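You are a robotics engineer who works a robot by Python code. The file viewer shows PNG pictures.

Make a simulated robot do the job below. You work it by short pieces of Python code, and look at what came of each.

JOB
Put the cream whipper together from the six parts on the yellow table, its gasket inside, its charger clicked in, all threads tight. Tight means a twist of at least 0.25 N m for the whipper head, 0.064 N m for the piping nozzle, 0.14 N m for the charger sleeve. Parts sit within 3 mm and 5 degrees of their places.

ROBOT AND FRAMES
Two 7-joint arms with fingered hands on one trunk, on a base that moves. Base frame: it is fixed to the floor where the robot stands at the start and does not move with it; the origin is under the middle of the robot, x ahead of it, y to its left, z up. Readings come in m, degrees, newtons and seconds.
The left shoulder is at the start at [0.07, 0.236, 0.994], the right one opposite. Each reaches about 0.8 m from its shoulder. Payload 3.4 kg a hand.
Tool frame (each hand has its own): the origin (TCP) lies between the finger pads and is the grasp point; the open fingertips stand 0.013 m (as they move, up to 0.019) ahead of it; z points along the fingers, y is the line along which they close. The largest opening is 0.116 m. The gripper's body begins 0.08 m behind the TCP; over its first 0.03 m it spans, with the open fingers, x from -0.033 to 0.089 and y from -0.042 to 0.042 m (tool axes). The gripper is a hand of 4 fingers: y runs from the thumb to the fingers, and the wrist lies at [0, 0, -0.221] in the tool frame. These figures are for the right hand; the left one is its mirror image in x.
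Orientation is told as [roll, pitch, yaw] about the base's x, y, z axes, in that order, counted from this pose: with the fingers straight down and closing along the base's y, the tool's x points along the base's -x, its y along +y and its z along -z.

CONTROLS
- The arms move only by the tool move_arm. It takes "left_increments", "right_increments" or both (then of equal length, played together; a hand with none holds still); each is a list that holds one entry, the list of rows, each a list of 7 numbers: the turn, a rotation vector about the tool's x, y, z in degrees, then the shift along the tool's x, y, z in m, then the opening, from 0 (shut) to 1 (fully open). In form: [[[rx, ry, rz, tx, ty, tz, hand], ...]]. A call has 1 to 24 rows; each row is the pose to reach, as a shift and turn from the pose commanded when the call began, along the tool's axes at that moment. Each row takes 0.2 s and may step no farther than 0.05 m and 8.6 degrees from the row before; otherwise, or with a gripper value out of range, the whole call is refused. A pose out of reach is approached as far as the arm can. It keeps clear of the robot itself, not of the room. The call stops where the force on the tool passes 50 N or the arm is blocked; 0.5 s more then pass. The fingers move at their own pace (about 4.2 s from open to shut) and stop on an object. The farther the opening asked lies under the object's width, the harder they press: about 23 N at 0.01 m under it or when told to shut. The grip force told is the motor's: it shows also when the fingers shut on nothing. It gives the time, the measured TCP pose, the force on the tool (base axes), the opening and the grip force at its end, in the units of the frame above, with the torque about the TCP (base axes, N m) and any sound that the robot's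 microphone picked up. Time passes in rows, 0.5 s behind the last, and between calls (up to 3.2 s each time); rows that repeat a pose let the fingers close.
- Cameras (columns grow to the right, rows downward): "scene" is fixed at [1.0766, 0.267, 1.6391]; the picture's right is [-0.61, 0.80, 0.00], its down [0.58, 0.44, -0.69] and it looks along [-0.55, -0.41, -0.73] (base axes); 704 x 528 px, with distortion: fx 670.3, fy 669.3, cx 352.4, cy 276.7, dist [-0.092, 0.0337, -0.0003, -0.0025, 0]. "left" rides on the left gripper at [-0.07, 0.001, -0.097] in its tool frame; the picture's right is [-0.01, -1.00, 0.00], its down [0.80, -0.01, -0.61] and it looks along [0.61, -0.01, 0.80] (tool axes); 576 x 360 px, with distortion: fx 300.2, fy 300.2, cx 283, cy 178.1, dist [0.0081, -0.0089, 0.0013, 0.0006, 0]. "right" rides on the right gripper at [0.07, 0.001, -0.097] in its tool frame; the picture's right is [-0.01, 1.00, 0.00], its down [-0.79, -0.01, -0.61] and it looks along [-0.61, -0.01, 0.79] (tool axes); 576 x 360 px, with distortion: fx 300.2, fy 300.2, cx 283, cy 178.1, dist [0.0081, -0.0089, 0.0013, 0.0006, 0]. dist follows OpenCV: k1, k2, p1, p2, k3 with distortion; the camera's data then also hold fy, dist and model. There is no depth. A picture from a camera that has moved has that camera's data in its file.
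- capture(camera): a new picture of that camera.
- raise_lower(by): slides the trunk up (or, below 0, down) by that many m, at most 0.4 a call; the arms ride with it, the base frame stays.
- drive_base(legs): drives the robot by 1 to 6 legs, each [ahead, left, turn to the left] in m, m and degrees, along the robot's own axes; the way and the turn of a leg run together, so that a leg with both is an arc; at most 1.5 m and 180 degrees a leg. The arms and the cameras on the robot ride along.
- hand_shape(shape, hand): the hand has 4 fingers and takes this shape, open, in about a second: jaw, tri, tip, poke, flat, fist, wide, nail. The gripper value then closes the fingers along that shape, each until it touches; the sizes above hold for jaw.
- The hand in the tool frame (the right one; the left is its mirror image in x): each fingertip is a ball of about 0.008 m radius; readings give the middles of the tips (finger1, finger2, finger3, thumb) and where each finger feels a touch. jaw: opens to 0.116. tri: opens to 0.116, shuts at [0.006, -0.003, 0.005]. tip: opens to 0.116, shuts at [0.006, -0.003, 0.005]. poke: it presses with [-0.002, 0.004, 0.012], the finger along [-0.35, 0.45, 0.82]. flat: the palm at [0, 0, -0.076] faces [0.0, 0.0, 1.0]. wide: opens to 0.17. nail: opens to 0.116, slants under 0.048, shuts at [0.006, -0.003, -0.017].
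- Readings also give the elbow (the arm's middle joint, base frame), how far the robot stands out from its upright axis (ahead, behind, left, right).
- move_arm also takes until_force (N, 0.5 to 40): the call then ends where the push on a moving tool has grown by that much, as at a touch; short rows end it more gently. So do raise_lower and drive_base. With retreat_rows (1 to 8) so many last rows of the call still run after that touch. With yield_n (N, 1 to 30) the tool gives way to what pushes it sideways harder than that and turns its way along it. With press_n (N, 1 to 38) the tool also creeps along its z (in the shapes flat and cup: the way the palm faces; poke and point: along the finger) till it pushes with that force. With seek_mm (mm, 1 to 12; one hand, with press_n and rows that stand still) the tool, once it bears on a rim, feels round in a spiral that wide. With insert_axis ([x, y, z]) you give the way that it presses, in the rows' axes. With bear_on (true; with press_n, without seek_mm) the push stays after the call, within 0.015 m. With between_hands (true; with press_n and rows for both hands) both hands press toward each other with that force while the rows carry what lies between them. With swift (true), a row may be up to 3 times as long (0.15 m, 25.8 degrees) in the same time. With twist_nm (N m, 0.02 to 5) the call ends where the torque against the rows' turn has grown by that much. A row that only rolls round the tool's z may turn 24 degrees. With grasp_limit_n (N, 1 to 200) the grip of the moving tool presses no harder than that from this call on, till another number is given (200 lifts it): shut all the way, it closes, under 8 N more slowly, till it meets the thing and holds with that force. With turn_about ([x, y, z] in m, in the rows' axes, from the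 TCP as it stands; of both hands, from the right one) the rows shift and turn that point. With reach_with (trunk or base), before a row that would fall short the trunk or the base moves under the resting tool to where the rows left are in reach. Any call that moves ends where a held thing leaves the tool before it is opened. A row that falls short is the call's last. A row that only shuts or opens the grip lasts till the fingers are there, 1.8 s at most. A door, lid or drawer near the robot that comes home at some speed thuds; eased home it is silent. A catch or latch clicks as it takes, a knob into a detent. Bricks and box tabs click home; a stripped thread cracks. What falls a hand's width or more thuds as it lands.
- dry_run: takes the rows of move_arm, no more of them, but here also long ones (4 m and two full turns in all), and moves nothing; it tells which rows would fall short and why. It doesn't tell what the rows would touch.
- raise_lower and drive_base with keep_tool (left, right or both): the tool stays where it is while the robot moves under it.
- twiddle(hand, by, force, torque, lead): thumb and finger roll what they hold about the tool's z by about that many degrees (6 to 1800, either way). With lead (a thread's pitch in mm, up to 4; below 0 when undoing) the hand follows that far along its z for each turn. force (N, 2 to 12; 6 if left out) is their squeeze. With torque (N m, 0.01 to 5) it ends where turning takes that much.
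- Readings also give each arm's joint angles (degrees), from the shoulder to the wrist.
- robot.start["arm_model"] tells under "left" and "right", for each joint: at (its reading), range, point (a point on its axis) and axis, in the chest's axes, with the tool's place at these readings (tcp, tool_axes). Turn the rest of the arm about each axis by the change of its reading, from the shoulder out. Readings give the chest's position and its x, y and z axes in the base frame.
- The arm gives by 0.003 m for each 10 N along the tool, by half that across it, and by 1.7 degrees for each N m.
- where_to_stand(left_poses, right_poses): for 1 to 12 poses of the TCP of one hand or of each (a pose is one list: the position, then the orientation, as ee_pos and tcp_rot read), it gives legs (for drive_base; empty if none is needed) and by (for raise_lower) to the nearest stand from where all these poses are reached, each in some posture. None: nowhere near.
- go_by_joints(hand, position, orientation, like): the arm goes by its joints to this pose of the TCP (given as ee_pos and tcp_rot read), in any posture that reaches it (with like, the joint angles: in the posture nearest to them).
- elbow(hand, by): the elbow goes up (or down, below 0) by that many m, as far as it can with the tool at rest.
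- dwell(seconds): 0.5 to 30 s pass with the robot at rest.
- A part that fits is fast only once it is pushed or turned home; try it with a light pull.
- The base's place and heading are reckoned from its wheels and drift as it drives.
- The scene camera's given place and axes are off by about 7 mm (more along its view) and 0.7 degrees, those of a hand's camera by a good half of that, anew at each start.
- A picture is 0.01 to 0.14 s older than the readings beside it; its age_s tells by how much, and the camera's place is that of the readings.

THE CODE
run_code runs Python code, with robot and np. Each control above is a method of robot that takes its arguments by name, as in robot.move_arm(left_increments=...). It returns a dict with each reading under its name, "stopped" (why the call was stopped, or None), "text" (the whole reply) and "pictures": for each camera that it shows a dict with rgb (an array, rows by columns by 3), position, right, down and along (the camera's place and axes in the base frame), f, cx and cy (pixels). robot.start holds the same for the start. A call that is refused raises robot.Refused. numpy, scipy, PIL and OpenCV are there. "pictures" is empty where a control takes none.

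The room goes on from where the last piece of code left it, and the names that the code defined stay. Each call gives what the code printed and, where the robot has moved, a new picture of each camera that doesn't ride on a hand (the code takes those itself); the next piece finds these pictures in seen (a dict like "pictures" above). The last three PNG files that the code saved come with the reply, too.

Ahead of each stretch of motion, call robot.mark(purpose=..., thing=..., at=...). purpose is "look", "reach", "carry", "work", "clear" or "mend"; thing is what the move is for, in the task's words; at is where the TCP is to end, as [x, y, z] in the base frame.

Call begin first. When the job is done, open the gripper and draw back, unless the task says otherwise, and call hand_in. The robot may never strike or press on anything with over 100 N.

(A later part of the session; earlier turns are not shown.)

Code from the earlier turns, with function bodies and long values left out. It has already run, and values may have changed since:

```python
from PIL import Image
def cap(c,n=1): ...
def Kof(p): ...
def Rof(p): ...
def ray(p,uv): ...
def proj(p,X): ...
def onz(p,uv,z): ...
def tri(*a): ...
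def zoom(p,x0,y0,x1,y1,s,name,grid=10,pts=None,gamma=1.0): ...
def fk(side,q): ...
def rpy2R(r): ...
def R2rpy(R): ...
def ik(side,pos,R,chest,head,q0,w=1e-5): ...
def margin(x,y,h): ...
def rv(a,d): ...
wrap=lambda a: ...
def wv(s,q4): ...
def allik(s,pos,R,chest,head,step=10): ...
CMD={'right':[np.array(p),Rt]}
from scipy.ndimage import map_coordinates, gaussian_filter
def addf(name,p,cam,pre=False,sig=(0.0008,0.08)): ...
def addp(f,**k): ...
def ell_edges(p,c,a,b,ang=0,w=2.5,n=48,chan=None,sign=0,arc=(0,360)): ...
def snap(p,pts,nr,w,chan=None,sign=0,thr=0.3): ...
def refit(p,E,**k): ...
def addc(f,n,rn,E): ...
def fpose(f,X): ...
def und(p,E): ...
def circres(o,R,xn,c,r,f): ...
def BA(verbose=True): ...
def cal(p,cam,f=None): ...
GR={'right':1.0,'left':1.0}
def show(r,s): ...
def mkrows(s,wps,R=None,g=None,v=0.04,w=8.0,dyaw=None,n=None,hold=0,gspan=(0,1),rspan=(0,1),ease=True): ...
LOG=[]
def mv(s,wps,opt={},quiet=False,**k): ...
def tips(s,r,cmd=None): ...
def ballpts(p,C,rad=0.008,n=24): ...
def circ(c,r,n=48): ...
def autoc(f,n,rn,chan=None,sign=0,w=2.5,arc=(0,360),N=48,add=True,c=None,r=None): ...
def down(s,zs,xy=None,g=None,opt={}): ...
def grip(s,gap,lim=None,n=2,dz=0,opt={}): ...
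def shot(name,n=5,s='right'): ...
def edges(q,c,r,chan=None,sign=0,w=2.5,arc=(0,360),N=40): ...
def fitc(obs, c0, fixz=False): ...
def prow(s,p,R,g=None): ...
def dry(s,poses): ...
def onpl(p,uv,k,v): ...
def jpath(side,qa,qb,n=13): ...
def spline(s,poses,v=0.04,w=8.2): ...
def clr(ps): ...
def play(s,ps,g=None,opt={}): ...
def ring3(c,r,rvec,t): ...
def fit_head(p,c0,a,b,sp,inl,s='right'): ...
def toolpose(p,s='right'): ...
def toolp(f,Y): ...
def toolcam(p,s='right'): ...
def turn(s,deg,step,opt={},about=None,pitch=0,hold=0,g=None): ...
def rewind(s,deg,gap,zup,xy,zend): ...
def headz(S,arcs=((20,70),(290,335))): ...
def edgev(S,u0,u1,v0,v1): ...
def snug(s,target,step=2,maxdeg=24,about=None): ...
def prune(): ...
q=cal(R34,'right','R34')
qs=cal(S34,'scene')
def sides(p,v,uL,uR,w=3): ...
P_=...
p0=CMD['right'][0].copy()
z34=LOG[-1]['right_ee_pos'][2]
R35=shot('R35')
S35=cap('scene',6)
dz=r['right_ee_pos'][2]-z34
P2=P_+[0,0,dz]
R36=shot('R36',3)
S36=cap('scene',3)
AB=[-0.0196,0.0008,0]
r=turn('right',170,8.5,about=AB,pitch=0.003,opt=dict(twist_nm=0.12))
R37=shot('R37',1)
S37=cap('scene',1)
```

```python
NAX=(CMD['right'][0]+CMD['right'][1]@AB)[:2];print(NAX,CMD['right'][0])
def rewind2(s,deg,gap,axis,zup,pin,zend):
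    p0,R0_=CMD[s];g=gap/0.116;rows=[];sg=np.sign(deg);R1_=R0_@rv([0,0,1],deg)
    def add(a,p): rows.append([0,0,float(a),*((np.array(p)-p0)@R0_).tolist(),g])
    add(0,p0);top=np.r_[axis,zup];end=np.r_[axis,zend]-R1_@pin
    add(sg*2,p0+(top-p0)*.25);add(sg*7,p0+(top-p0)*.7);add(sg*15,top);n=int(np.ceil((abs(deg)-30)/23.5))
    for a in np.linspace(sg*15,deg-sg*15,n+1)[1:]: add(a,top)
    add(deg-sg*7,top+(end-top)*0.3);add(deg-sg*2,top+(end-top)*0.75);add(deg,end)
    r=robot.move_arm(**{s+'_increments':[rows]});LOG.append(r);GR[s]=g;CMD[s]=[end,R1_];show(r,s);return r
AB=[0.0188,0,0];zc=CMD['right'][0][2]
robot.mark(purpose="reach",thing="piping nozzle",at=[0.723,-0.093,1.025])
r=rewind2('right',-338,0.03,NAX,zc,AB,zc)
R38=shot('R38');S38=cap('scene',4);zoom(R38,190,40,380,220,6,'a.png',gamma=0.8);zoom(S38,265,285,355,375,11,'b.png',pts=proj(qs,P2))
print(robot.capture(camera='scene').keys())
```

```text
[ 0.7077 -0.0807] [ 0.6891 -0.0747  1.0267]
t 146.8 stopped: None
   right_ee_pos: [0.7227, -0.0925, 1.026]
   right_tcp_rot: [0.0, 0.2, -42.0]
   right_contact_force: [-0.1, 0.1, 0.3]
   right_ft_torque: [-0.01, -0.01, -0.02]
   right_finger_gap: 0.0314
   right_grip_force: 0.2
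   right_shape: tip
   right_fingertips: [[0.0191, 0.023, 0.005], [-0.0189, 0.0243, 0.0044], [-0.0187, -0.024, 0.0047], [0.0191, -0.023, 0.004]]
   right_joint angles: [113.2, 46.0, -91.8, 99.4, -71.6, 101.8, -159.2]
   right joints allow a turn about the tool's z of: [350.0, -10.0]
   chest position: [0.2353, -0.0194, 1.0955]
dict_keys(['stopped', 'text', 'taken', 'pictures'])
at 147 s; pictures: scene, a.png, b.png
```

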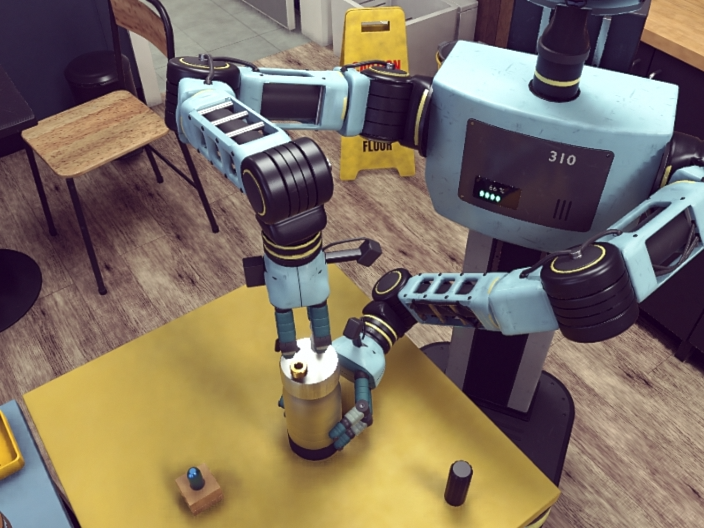

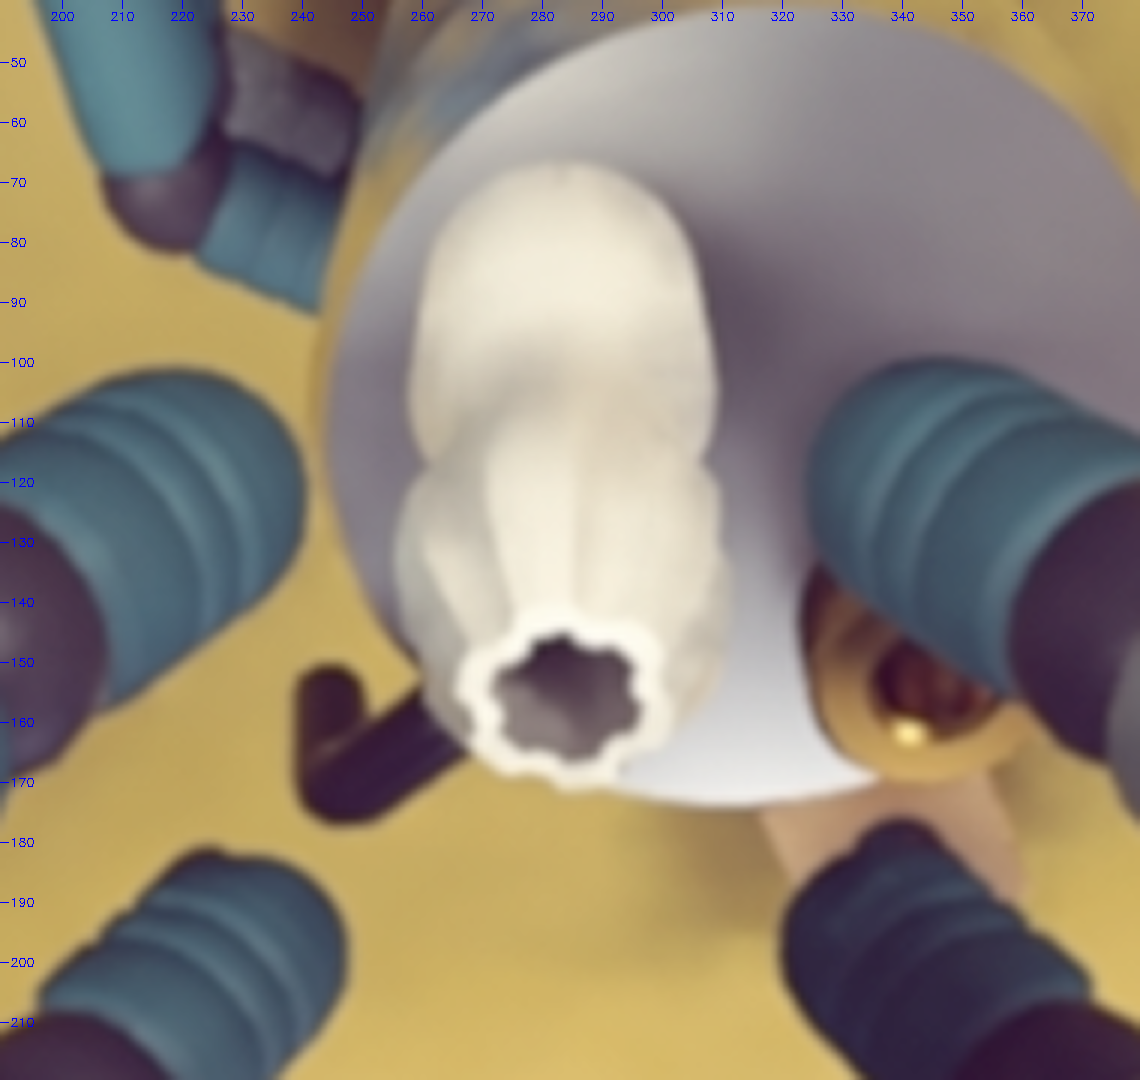

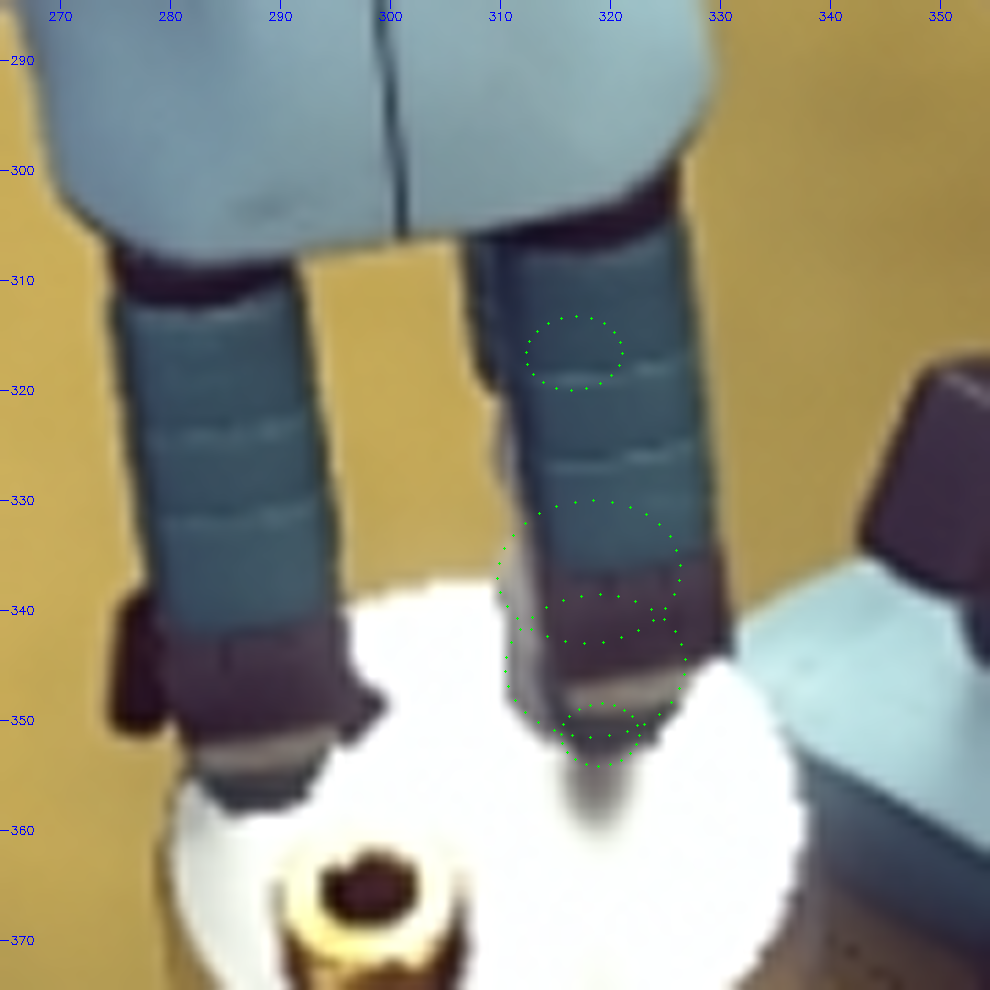

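```python
r=grip('right',0.007,lim=6,n=2)
R39=shot('R39',1)
robot.mark(purpose="work",thing="piping nozzle",at=[0.695,-0.068,1.025])
AB=[0.019,0,0]
r=turn('right',168,7,about=AB,pitch=0.002,opt=dict(twist_nm=0.07))
R40=shot('R40',1);S40=cap('scene',1)
Image.fromarray(np.hstack([zoom(p,235,50,335,185,7,'a.png') for p in (R39,R40)])).save('a.png');zoom(S40,285,295,355,375,12,'b.png',pts=proj(qs,P2))
```

```text
t 147.8 stopped: None
   right_ee_pos: [0.7228, -0.0925, 1.0259]
   right_tcp_rot: [-0.1, -0.1, -42.1]
   right_contact_force: [0.1, 0.5, -1.0]
   right_mean force: [0.46, 0.17, 0.13]
   right_ft_torque: [-0.01, 0.01, 0.02]
   right_finger_gap: 0.0128
   right_grip_force: 6.1
   right_shape: tip
   right_fingertips: [[0.019, 0.0138, 0.0046], [-0.0192, 0.0074, 0.0007], [-0.0187, -0.0067, 0.0009], [0.0185, -0.0136, 0.0041]]
   right_touch: [[0.0195, 0.0086, 0.0037], -, -, [0.0181, -0.0083, 0.0035]]
   right_joint angles: [113.3, 46.0, -91.9, 99.4, -71.7, 101.9, -159.1]
   right joints allow a turn about the tool's z of: [350.0, -10.0]
   chest position: [0.2353, -0.0193, 1.0955]
t 153.5 stopped: None
   right_ee_pos: [0.6915, -0.0712, 1.0245]
   right_tcp_rot: [0.3, 0.1, 150.1]
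   right_contact_force: [0.4, 1.3, 1.4]
   right_ft_torque: [0.03, -0.06, 0.06]
   right_finger_gap: 0.0127
   right_grip_force: 6.2
   right_shape: tip
   right_fingertips: [[0.0195, 0.0132, 0.004], [-0.0186, 0.0084, 0.0022], [-0.0187, -0.0067, 0.0009], [0.0185, -0.0143, 0.0039]]
   right_touch: [[0.0186, 0.0073, 0.004], -, -, [0.0178, -0.008, 0.0039]]
   right_joint angles: [126.7, 42.6, -106.6, 104.2, -62.4, 92.9, 12.0]
   right joints allow a turn about the tool's z of: [180.0, -190.0]
   chest position: [0.2366, -0.02, 1.0959]
   turned 168 meas-cmd [ 0.4 -0.1 -1.2] left F,T [0.7, -1.1, 0.6] [0.01, 0.06, 0.01]
at 154 s; pictures: scene, a.png, b.png
```

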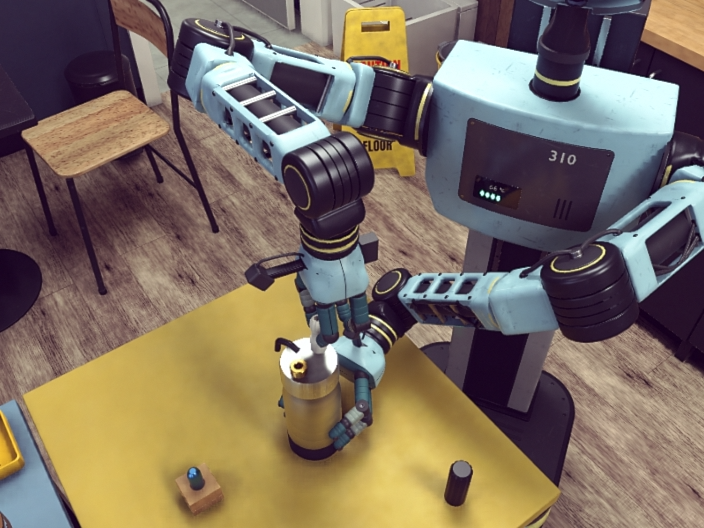

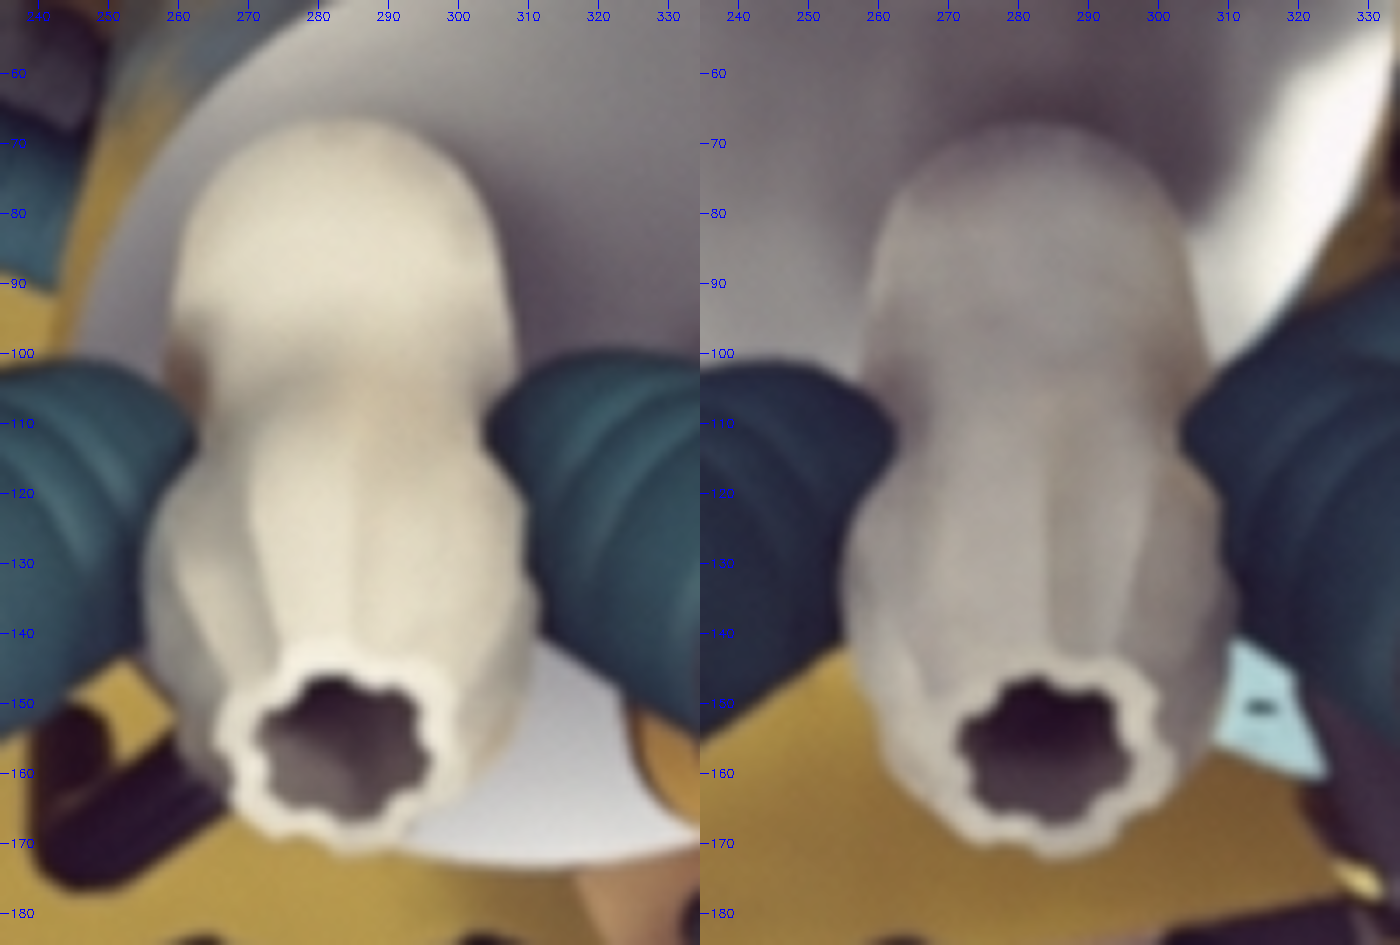

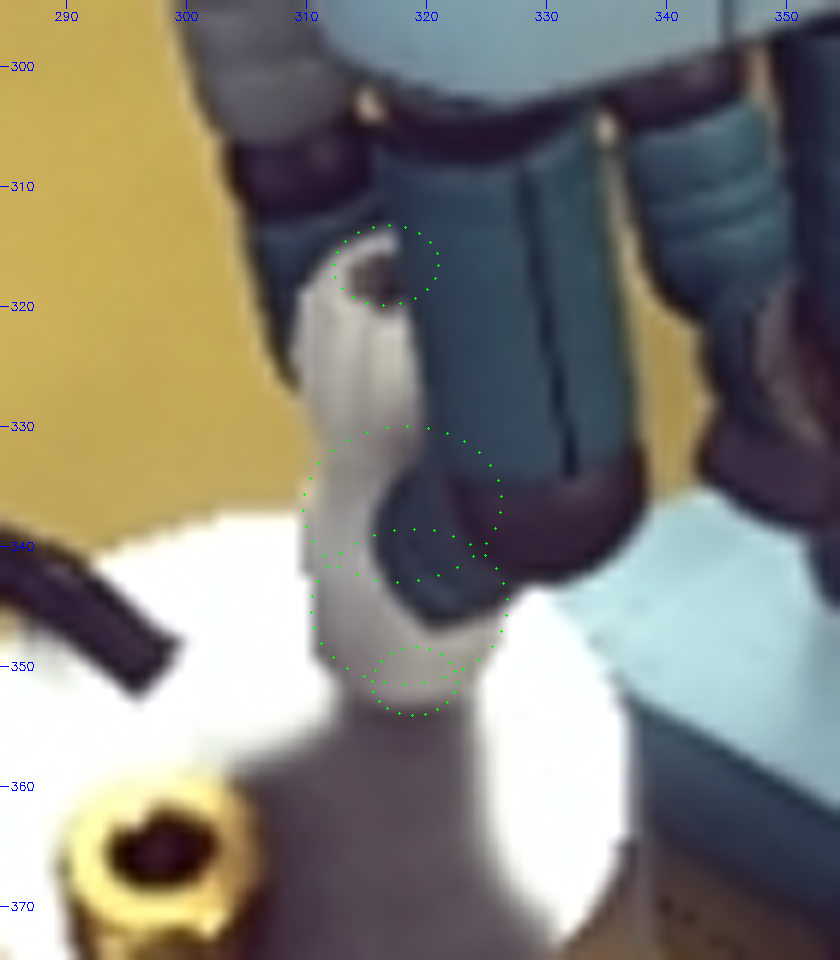

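```python
r=turn('right',161,7,about=AB,pitch=0.0015,opt=dict(twist_nm=0.07))
R41=shot('R41',1);S41=cap('scene',1)
Image.fromarray(np.hstack([zoom(p,235,50,335,185,7,'a.png') for p in (R39,R41)])).save('a.png');zoom(S41,285,295,355,375,12,'b.png',pts=proj(qs,P2))
```

```text
t 158.7 stopped: None
   right_ee_pos: [0.7259, -0.0842, 1.0246]
   right_tcp_rot: [0.0, 0.2, -11.0]
   right_contact_force: [1.3, -0.8, 2.4]
   right_ft_torque: [0.03, 0.05, 0.04]
   right_finger_gap: 0.0129
   right_grip_force: 5.8
   right_shape: tip
   right_fingertips: [[0.0195, 0.0132, 0.004], [-0.0186, 0.0084, 0.0022], [-0.0187, -0.0067, 0.0009], [0.0185, -0.0143, 0.0039]]
   right_touch: [[0.0185, 0.0081, 0.0043], -, -, [0.018, -0.0079, 0.0045]]
   right_joint angles: [142.1, 34.9, -130.4, 97.3, -50.1, 82.2, 158.9]
   right joints allow a turn about the tool's z of: [20.0, -340.0]
   chest position: [0.235, -0.0197, 1.0954]
   turned 161 meas-cmd [-0.3 -0.  -0.4] left F,T [-0.1, -0.3, 0.0] [-0.05, 0.05, -0.03]
at 159 s; pictures: scene, a.png, b.png
```

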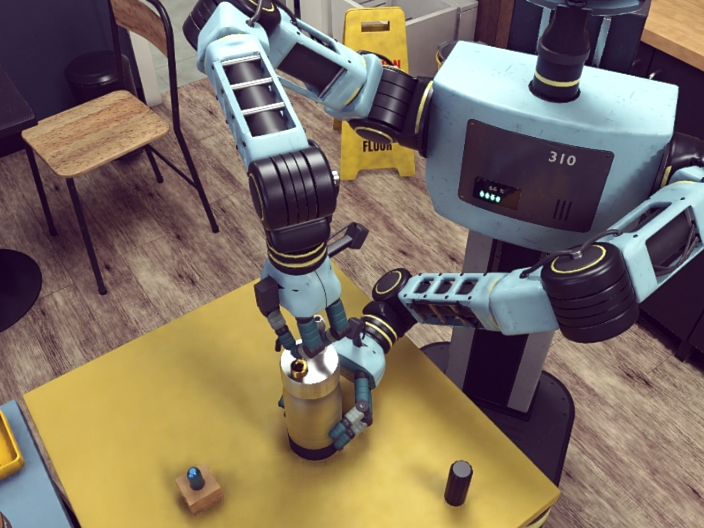

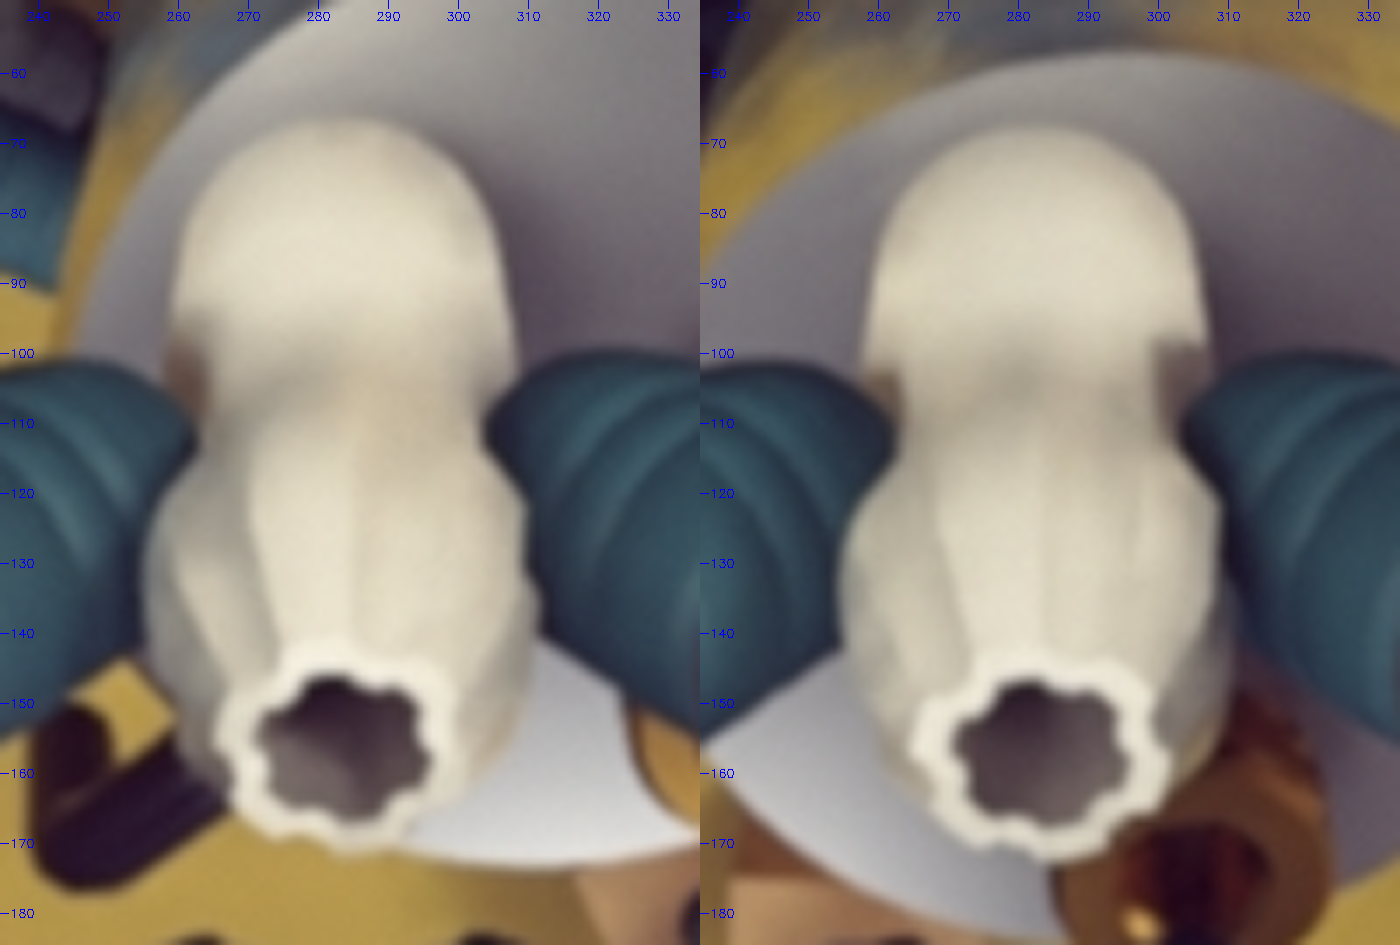

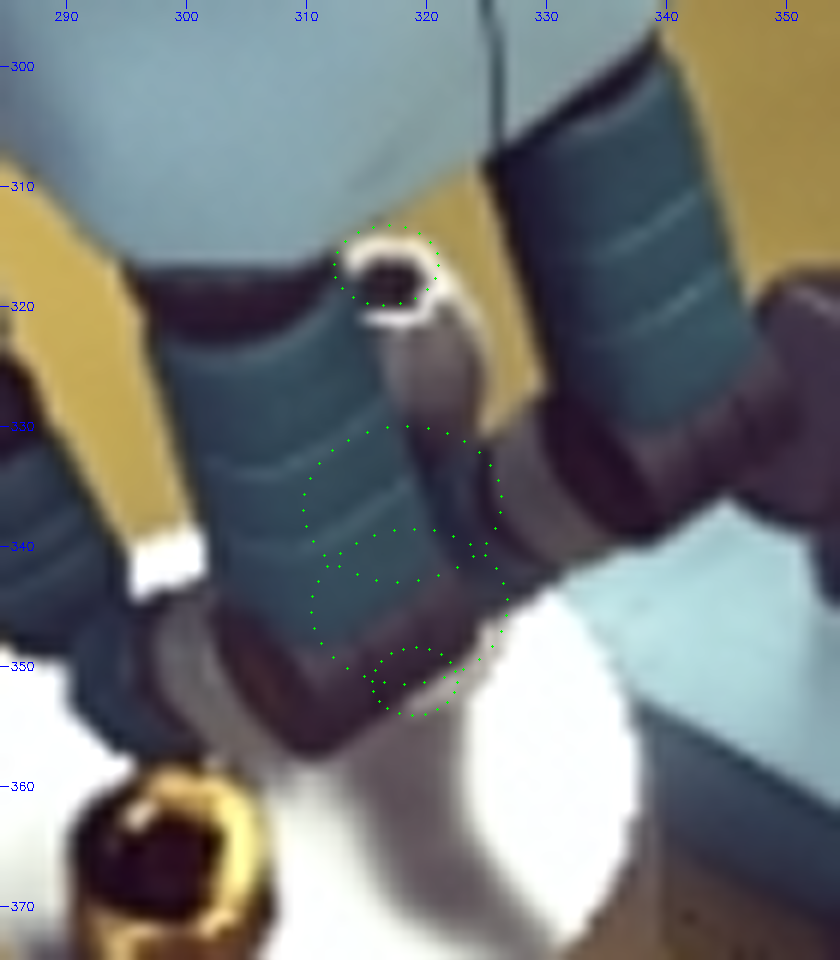

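```python
zc=CMD['right'][0][2]+0.0004
robot.mark(purpose="reach",thing="piping nozzle",at=[0.723,-0.093,1.025])
r=rewind2('right',-329,0.03,NAX,zc,AB,zc)
r=grip('right',0.007,lim=6,n=2)
R42=shot('R42',1)
robot.mark(purpose="work",thing="piping nozzle",at=[0.695,-0.068,1.024])
r=turn('right',156,6.5,about=AB,pitch=0.0015,opt=dict(twist_nm=0.07))
R43=shot('R43',1);S43=cap('scene',1)
Image.fromarray(np.hstack([zoom(p,235,50,335,185,7,'a.png') for p in (R42,R43)])).save('a.png');zoom(S43,285,295,355,375,12,'b.png',pts=proj(qs,P2))
```

```text
t 164.1 stopped: None
   right_ee_pos: [0.7223, -0.0933, 1.024]
   right_tcp_rot: [-0.1, -0.2, -41.8]
   right_contact_force: [-0.3, -0.3, -0.4]
   right_ft_torque: [-0.04, 0.0, 0.03]
   right_finger_gap: 0.0302
   right_grip_force: 0.1
   right_shape: tip
   right_fingertips: [[0.0191, 0.023, 0.0055], [-0.0193, 0.0222, 0.004], [-0.0194, -0.0219, 0.0037], [0.0186, -0.0225, 0.0051]]
   right_joint angles: [113.2, 46.0, -92.1, 99.5, -71.8, 101.7, -159.4]
   right joints allow a turn about the tool's z of: [350.0, -10.0]
   chest position: [0.2362, -0.0201, 1.0948]
t 165.6 stopped: None
   right_ee_pos: [0.7221, -0.0932, 1.0239]
   right_tcp_rot: [-0.1, -0.1, -41.9]
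   right_contact_force: [-0.3, 0.7, -0.1]
   right_mean force: [-0.01, -0.23, 0.07]
   right_ft_torque: [0.0, 0.02, -0.02]
   right_finger_gap: 0.0118
   right_grip_force: 5.7
   right_shape: tip
   right_fingertips: [[0.0188, 0.0145, 0.0049], [-0.0193, 0.0077, 0.0023], [-0.019, -0.0069, 0.0016], [0.0175, -0.014, 0.0049]]
   right_touch: [[0.0187, 0.0092, 0.0041], -, -, [0.0172, -0.0087, 0.003]]
   right_joint angles: [113.2, 46.0, -92.1, 99.6, -71.8, 101.7, -159.2]
   right joints allow a turn about the tool's z of: [350.0, -10.0]
   chest position: [0.2362, -0.0201, 1.0948]
t 171.0 stopped: None
   right_ee_pos: [0.6889, -0.0738, 1.0229]
   right_tcp_rot: [0.0, 0.0, 161.9]
   right_contact_force: [0.2, 0.8, 1.8]
   right_ft_torque: [0.0, -0.02, 0.05]
   right_finger_gap: 0.0113
   right_grip_force: 5.9
   right_shape: tip
   right_fingertips: [[0.0184, 0.0143, 0.004], [-0.0193, 0.0077, 0.0023], [-0.019, -0.0069, 0.0016], [0.0182, -0.0144, 0.0052]]
   right_touch: [[0.0184, 0.0091, 0.0042], -, -, [0.0187, -0.008, 0.0038]]
   right_joint angles: [126.0, 44.0, -105.6, 105.5, -63.0, 93.2, 0.5]
   right joints allow a turn about the tool's z of: [190.0, -170.0]
   chest position: [0.236, -0.02, 1.0947]
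   turned 156 meas-cmd [-0.8  1.  -1.9] left F,T [-1.1, -1.0, 0.0] [0.04, 0.0, 0.03]
at 171 s; pictures: scene, a.png, b.png
```

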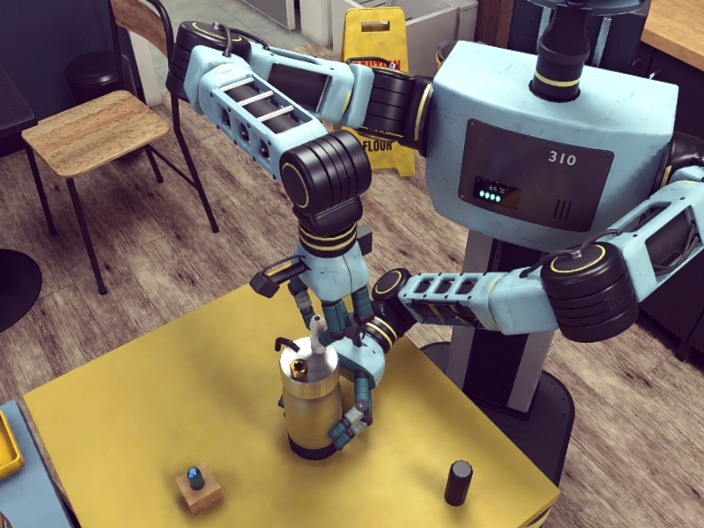

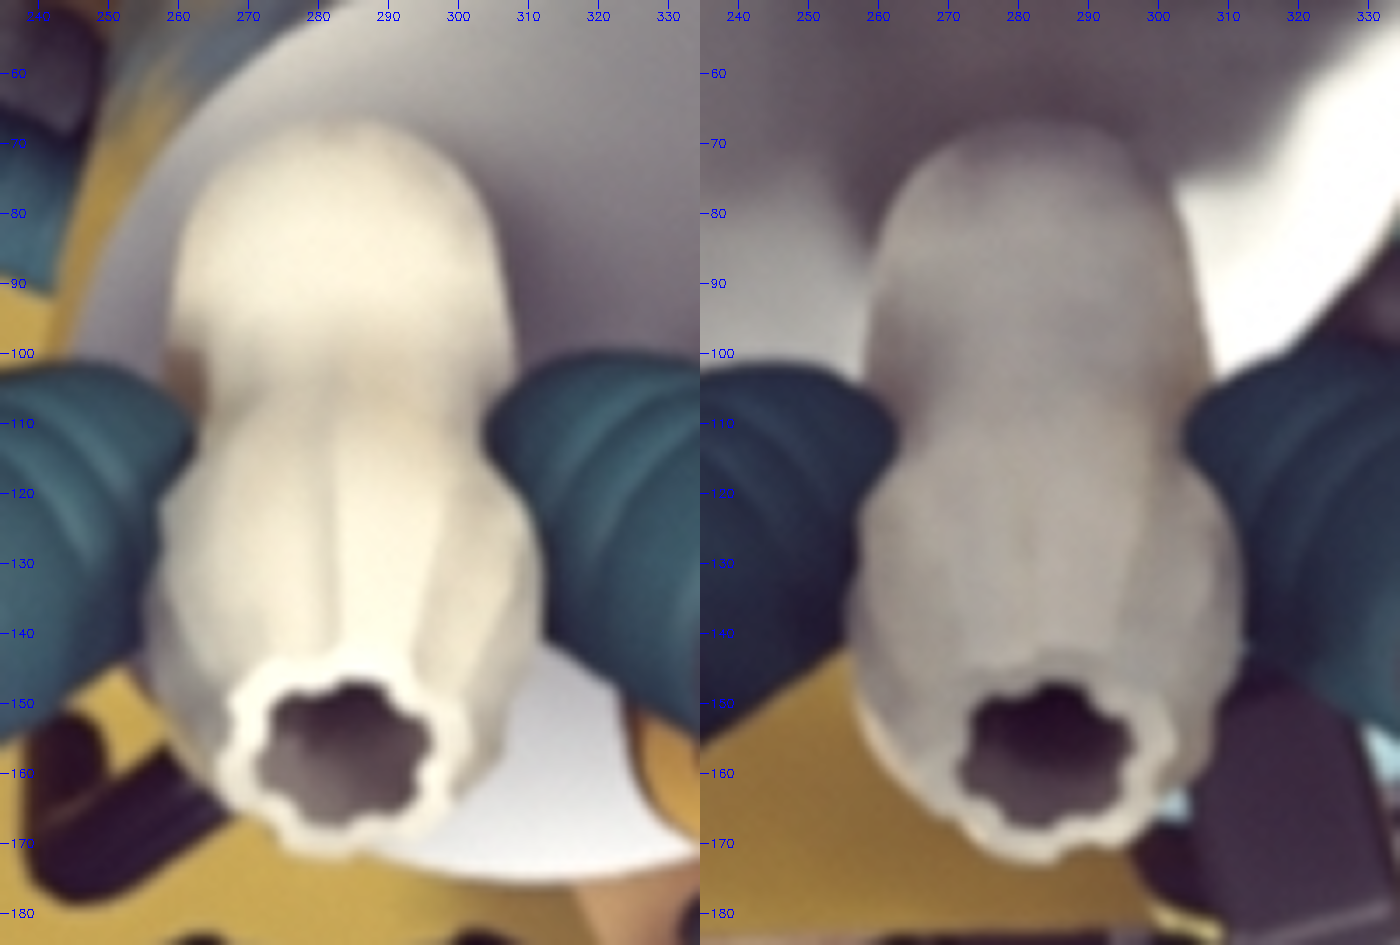

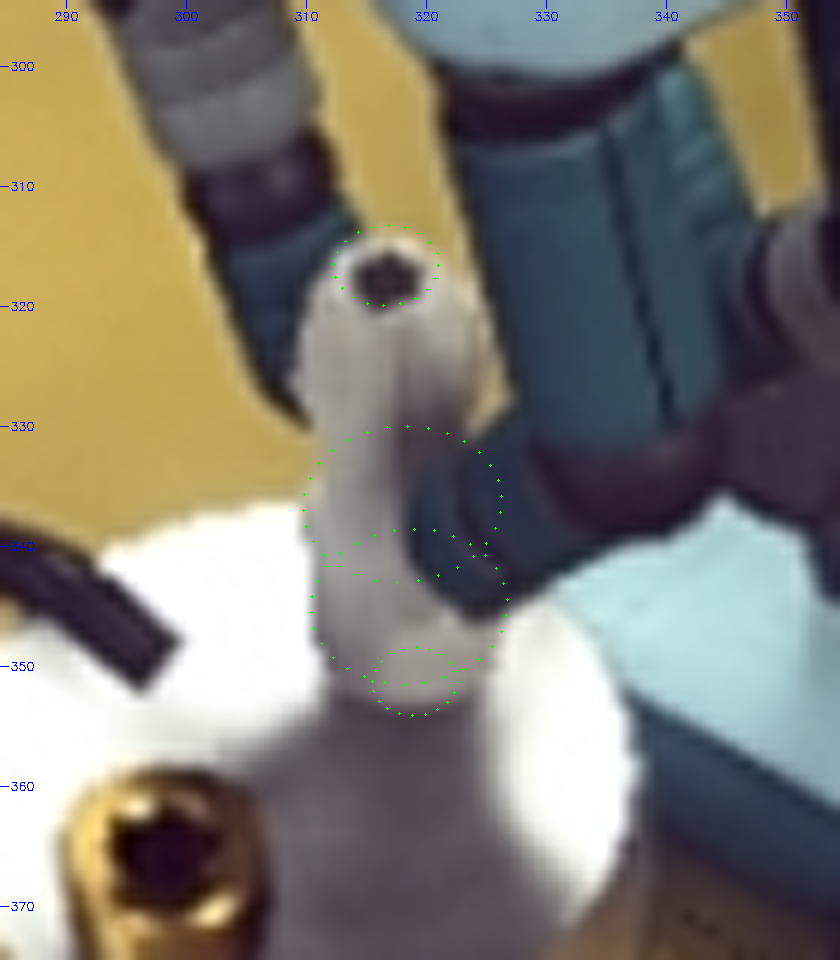

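```python
r=turn('right',120,5,about=AB,pitch=0.001,opt=dict(twist_nm=0.07))
R44=shot('R44',1);S44=cap('scene',1)
Image.fromarray(np.hstack([zoom(p,235,50,335,185,7,'a.png') for p in (R42,R44)])).save('a.png');zoom(S44,285,295,355,375,12,'b.png',pts=proj(qs,P2))
```

```text
t 176.4 stopped: None
   right_ee_pos: [0.7229, -0.0687, 1.0217]
   right_tcp_rot: [-0.3, 0.0, 42.1]
   right_contact_force: [0.9, 1.6, -0.5]
   right_ft_torque: [0.0, 0.0, 0.05]
   right_finger_gap: 0.0113
   right_grip_force: 5.9
   right_shape: tip
   right_fingertips: [[0.0184, 0.0143, 0.004], [-0.0193, 0.0077, 0.0023], [-0.019, -0.0069, 0.0016], [0.0182, -0.0144, 0.0052]]
   right_touch: [[0.0178, 0.0091, 0.0042], -, -, [0.0189, -0.0076, 0.0046]]
   right_joint angles: [135.9, 36.0, -121.9, 97.3, -55.1, 85.2, 111.0]
   right joints allow a turn about the tool's z of: [70.0, -290.0]
   chest position: [0.2361, -0.0212, 1.0958]
   turned 120 meas-cmd [ 1.  -0.7 -2.8] left F,T [-0.9, -1.1, -0.1] [0.07, 0.0, 0.02]
at 176 s; pictures: scene, a.png, b.png
```

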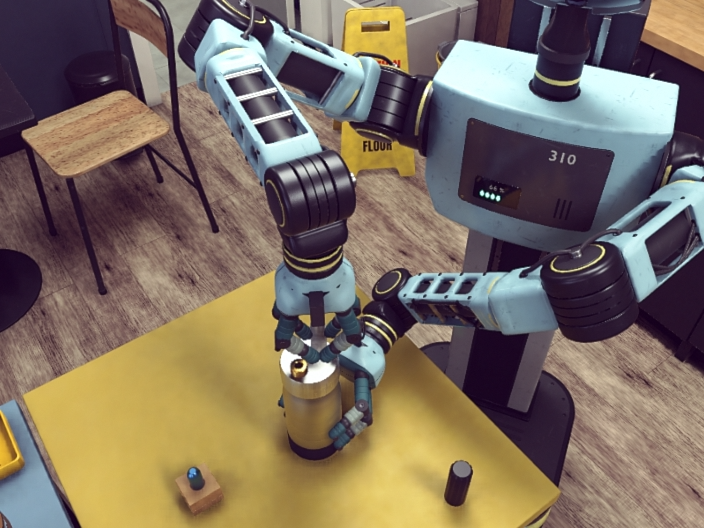

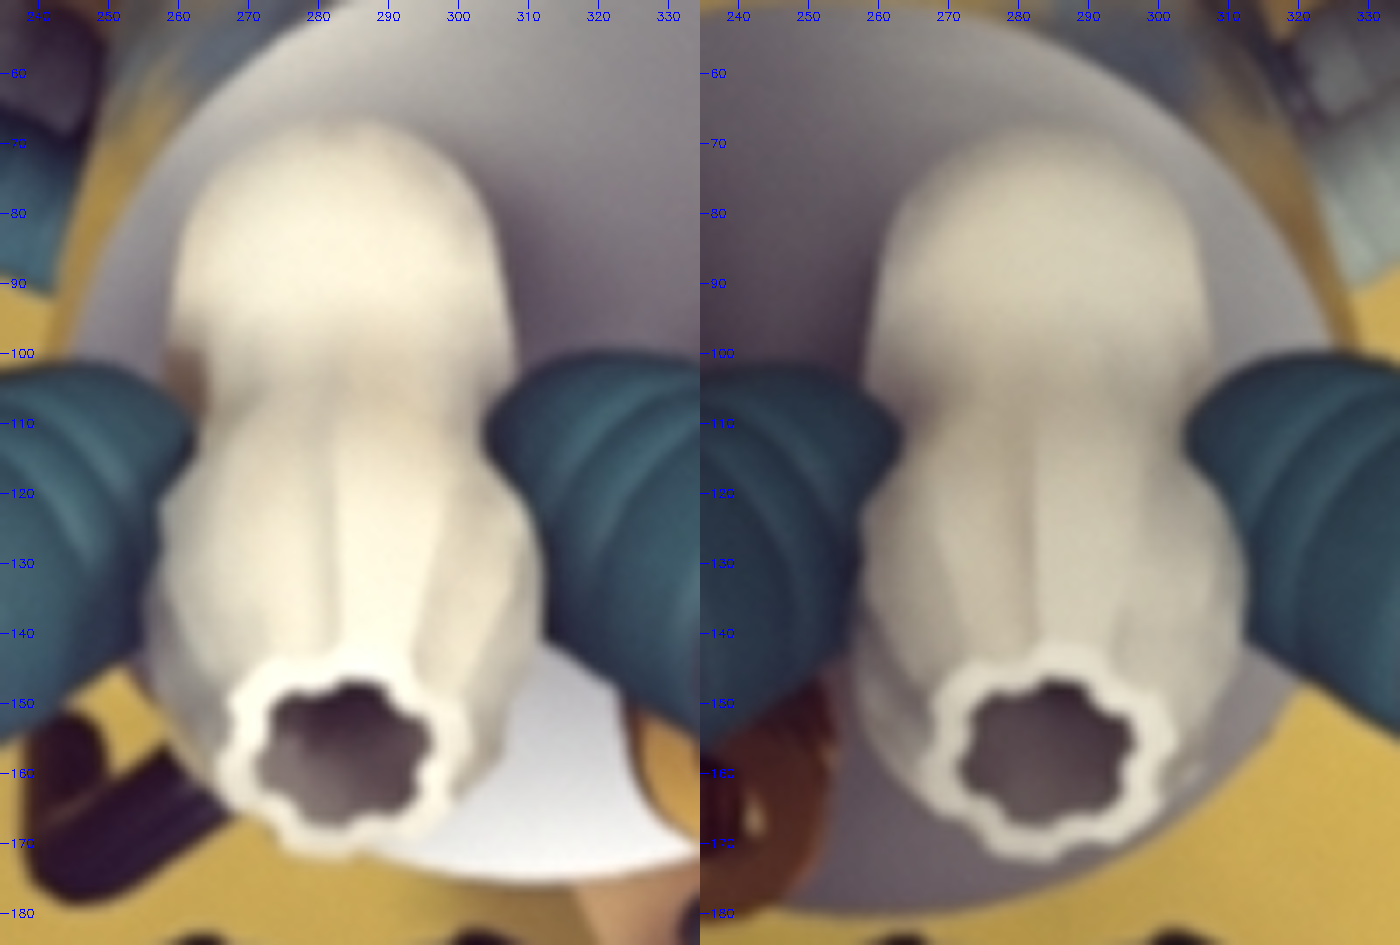

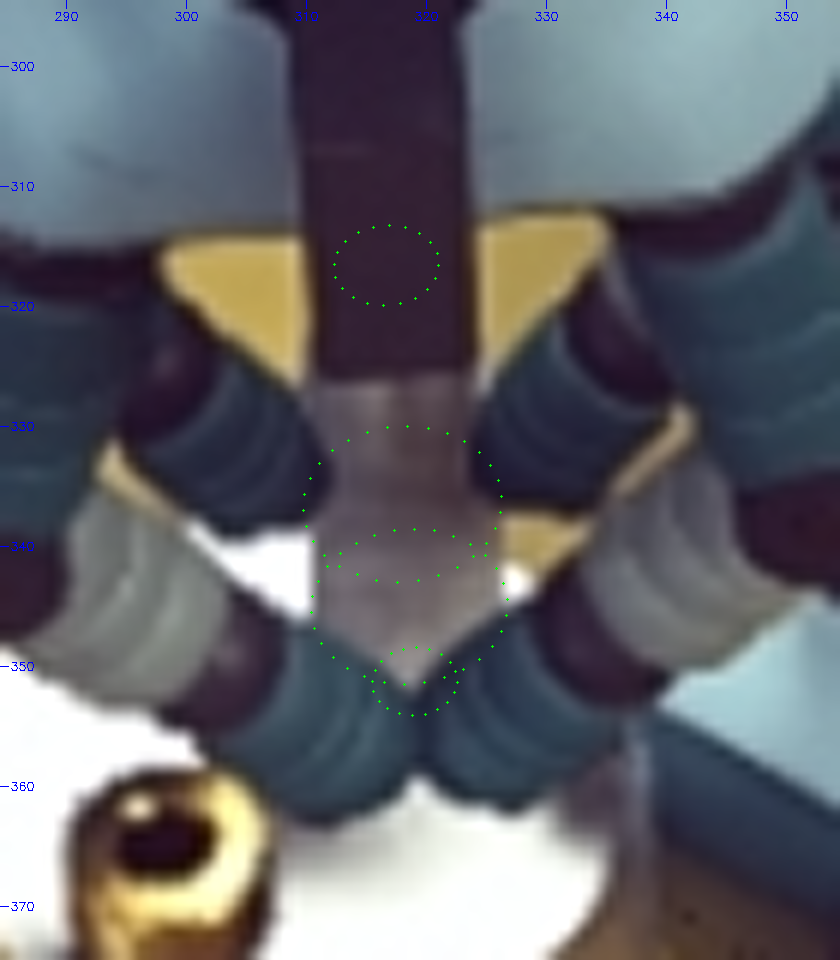

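```python
def lobes(p,c=(283.5,157.5)):
    I=gaussian_filter(p['rgb'].astype(float).sum(2),0.7);c=np.array(c,float);t=np.linspace(0,2*np.pi,120,endpoint=False);s=np.arange(8,15.5,0.1)
    for it in range(3):
        U=c[0]+np.outer(np.cos(t),s);V=c[1]+0.83*np.outer(np.sin(t),s);g=np.gradient(map_coordinates(I,[V,U],order=3),axis=1);rr=s[g.argmax(1)]
        c=c+[2*np.mean(rr*np.cos(t)),1.66*np.mean(rr*np.sin(t))]
    h=np.mean(rr*np.exp(6j*t));return round(np.degrees(np.angle(h))/6,1),c.round(1)
r=turn('right',45,4.5,about=AB,pitch=0.003,opt=dict(twist_nm=0.07))
R45=shot('R45',1);S45=cap('scene',1);print([lobes(p) for p in (R39,R40,R41,R42,R43,R44,R45)])
Image.fromarray(np.hstack([zoom(p,235,50,335,185,7,'a.png') for p in (R42,R45)])).save('a.png');zoom(S45,285,295,355,375,12,'b.png',pts=proj(qs,P2))
```

```text
t 179.0 stopped: None
   right_ee_pos: [0.727, -0.082, 1.0222]
   right_tcp_rot: [0.2, 0.0, -3.0]
   right_contact_force: [1.5, 0.0, -0.6]
   right_ft_torque: [-0.02, -0.03, 0.01]
   right_finger_gap: 0.0113
   right_grip_force: 6.0
   right_shape: tip
   right_fingertips: [[0.0201, 0.0147, 0.0038], [-0.0193, 0.0077, 0.0023], [-0.019, -0.0069, 0.0016], [0.0176, -0.0134, 0.005]]
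   right_touch: [[0.0182, 0.0085, 0.0038], -, -, [0.0194, -0.008, 0.0046]]
   right_joint angles: [140.4, 35.6, -128.4, 97.4, -51.7, 82.7, 152.2]
   right joints allow a turn about the tool's z of: [30.0, -330.0]
   chest position: [0.2361, -0.0214, 1.0958]
   turned 45 meas-cmd [ 0.3 -0.3 -1.9] left F,T [-0.8, -0.3, 0.3] [-0.03, 0.03, 0.03]
[(np.float64(17.5), array([283.6, 156.5])), (np.float64(14.9), array([283.8, 156.9])), (np.float64(14.7), array([283.3, 157.3])), (np.float64(-15.7), array([283.5, 157.2])), (np.float64(-17.7), array([283.9, 157.6])), (np.float64(-17.4), array([284. , 157.2])), (np.float64(-17.9), array([284.7, 157. ]))]
at 179 s; pictures: scene, a.png, b.png
```

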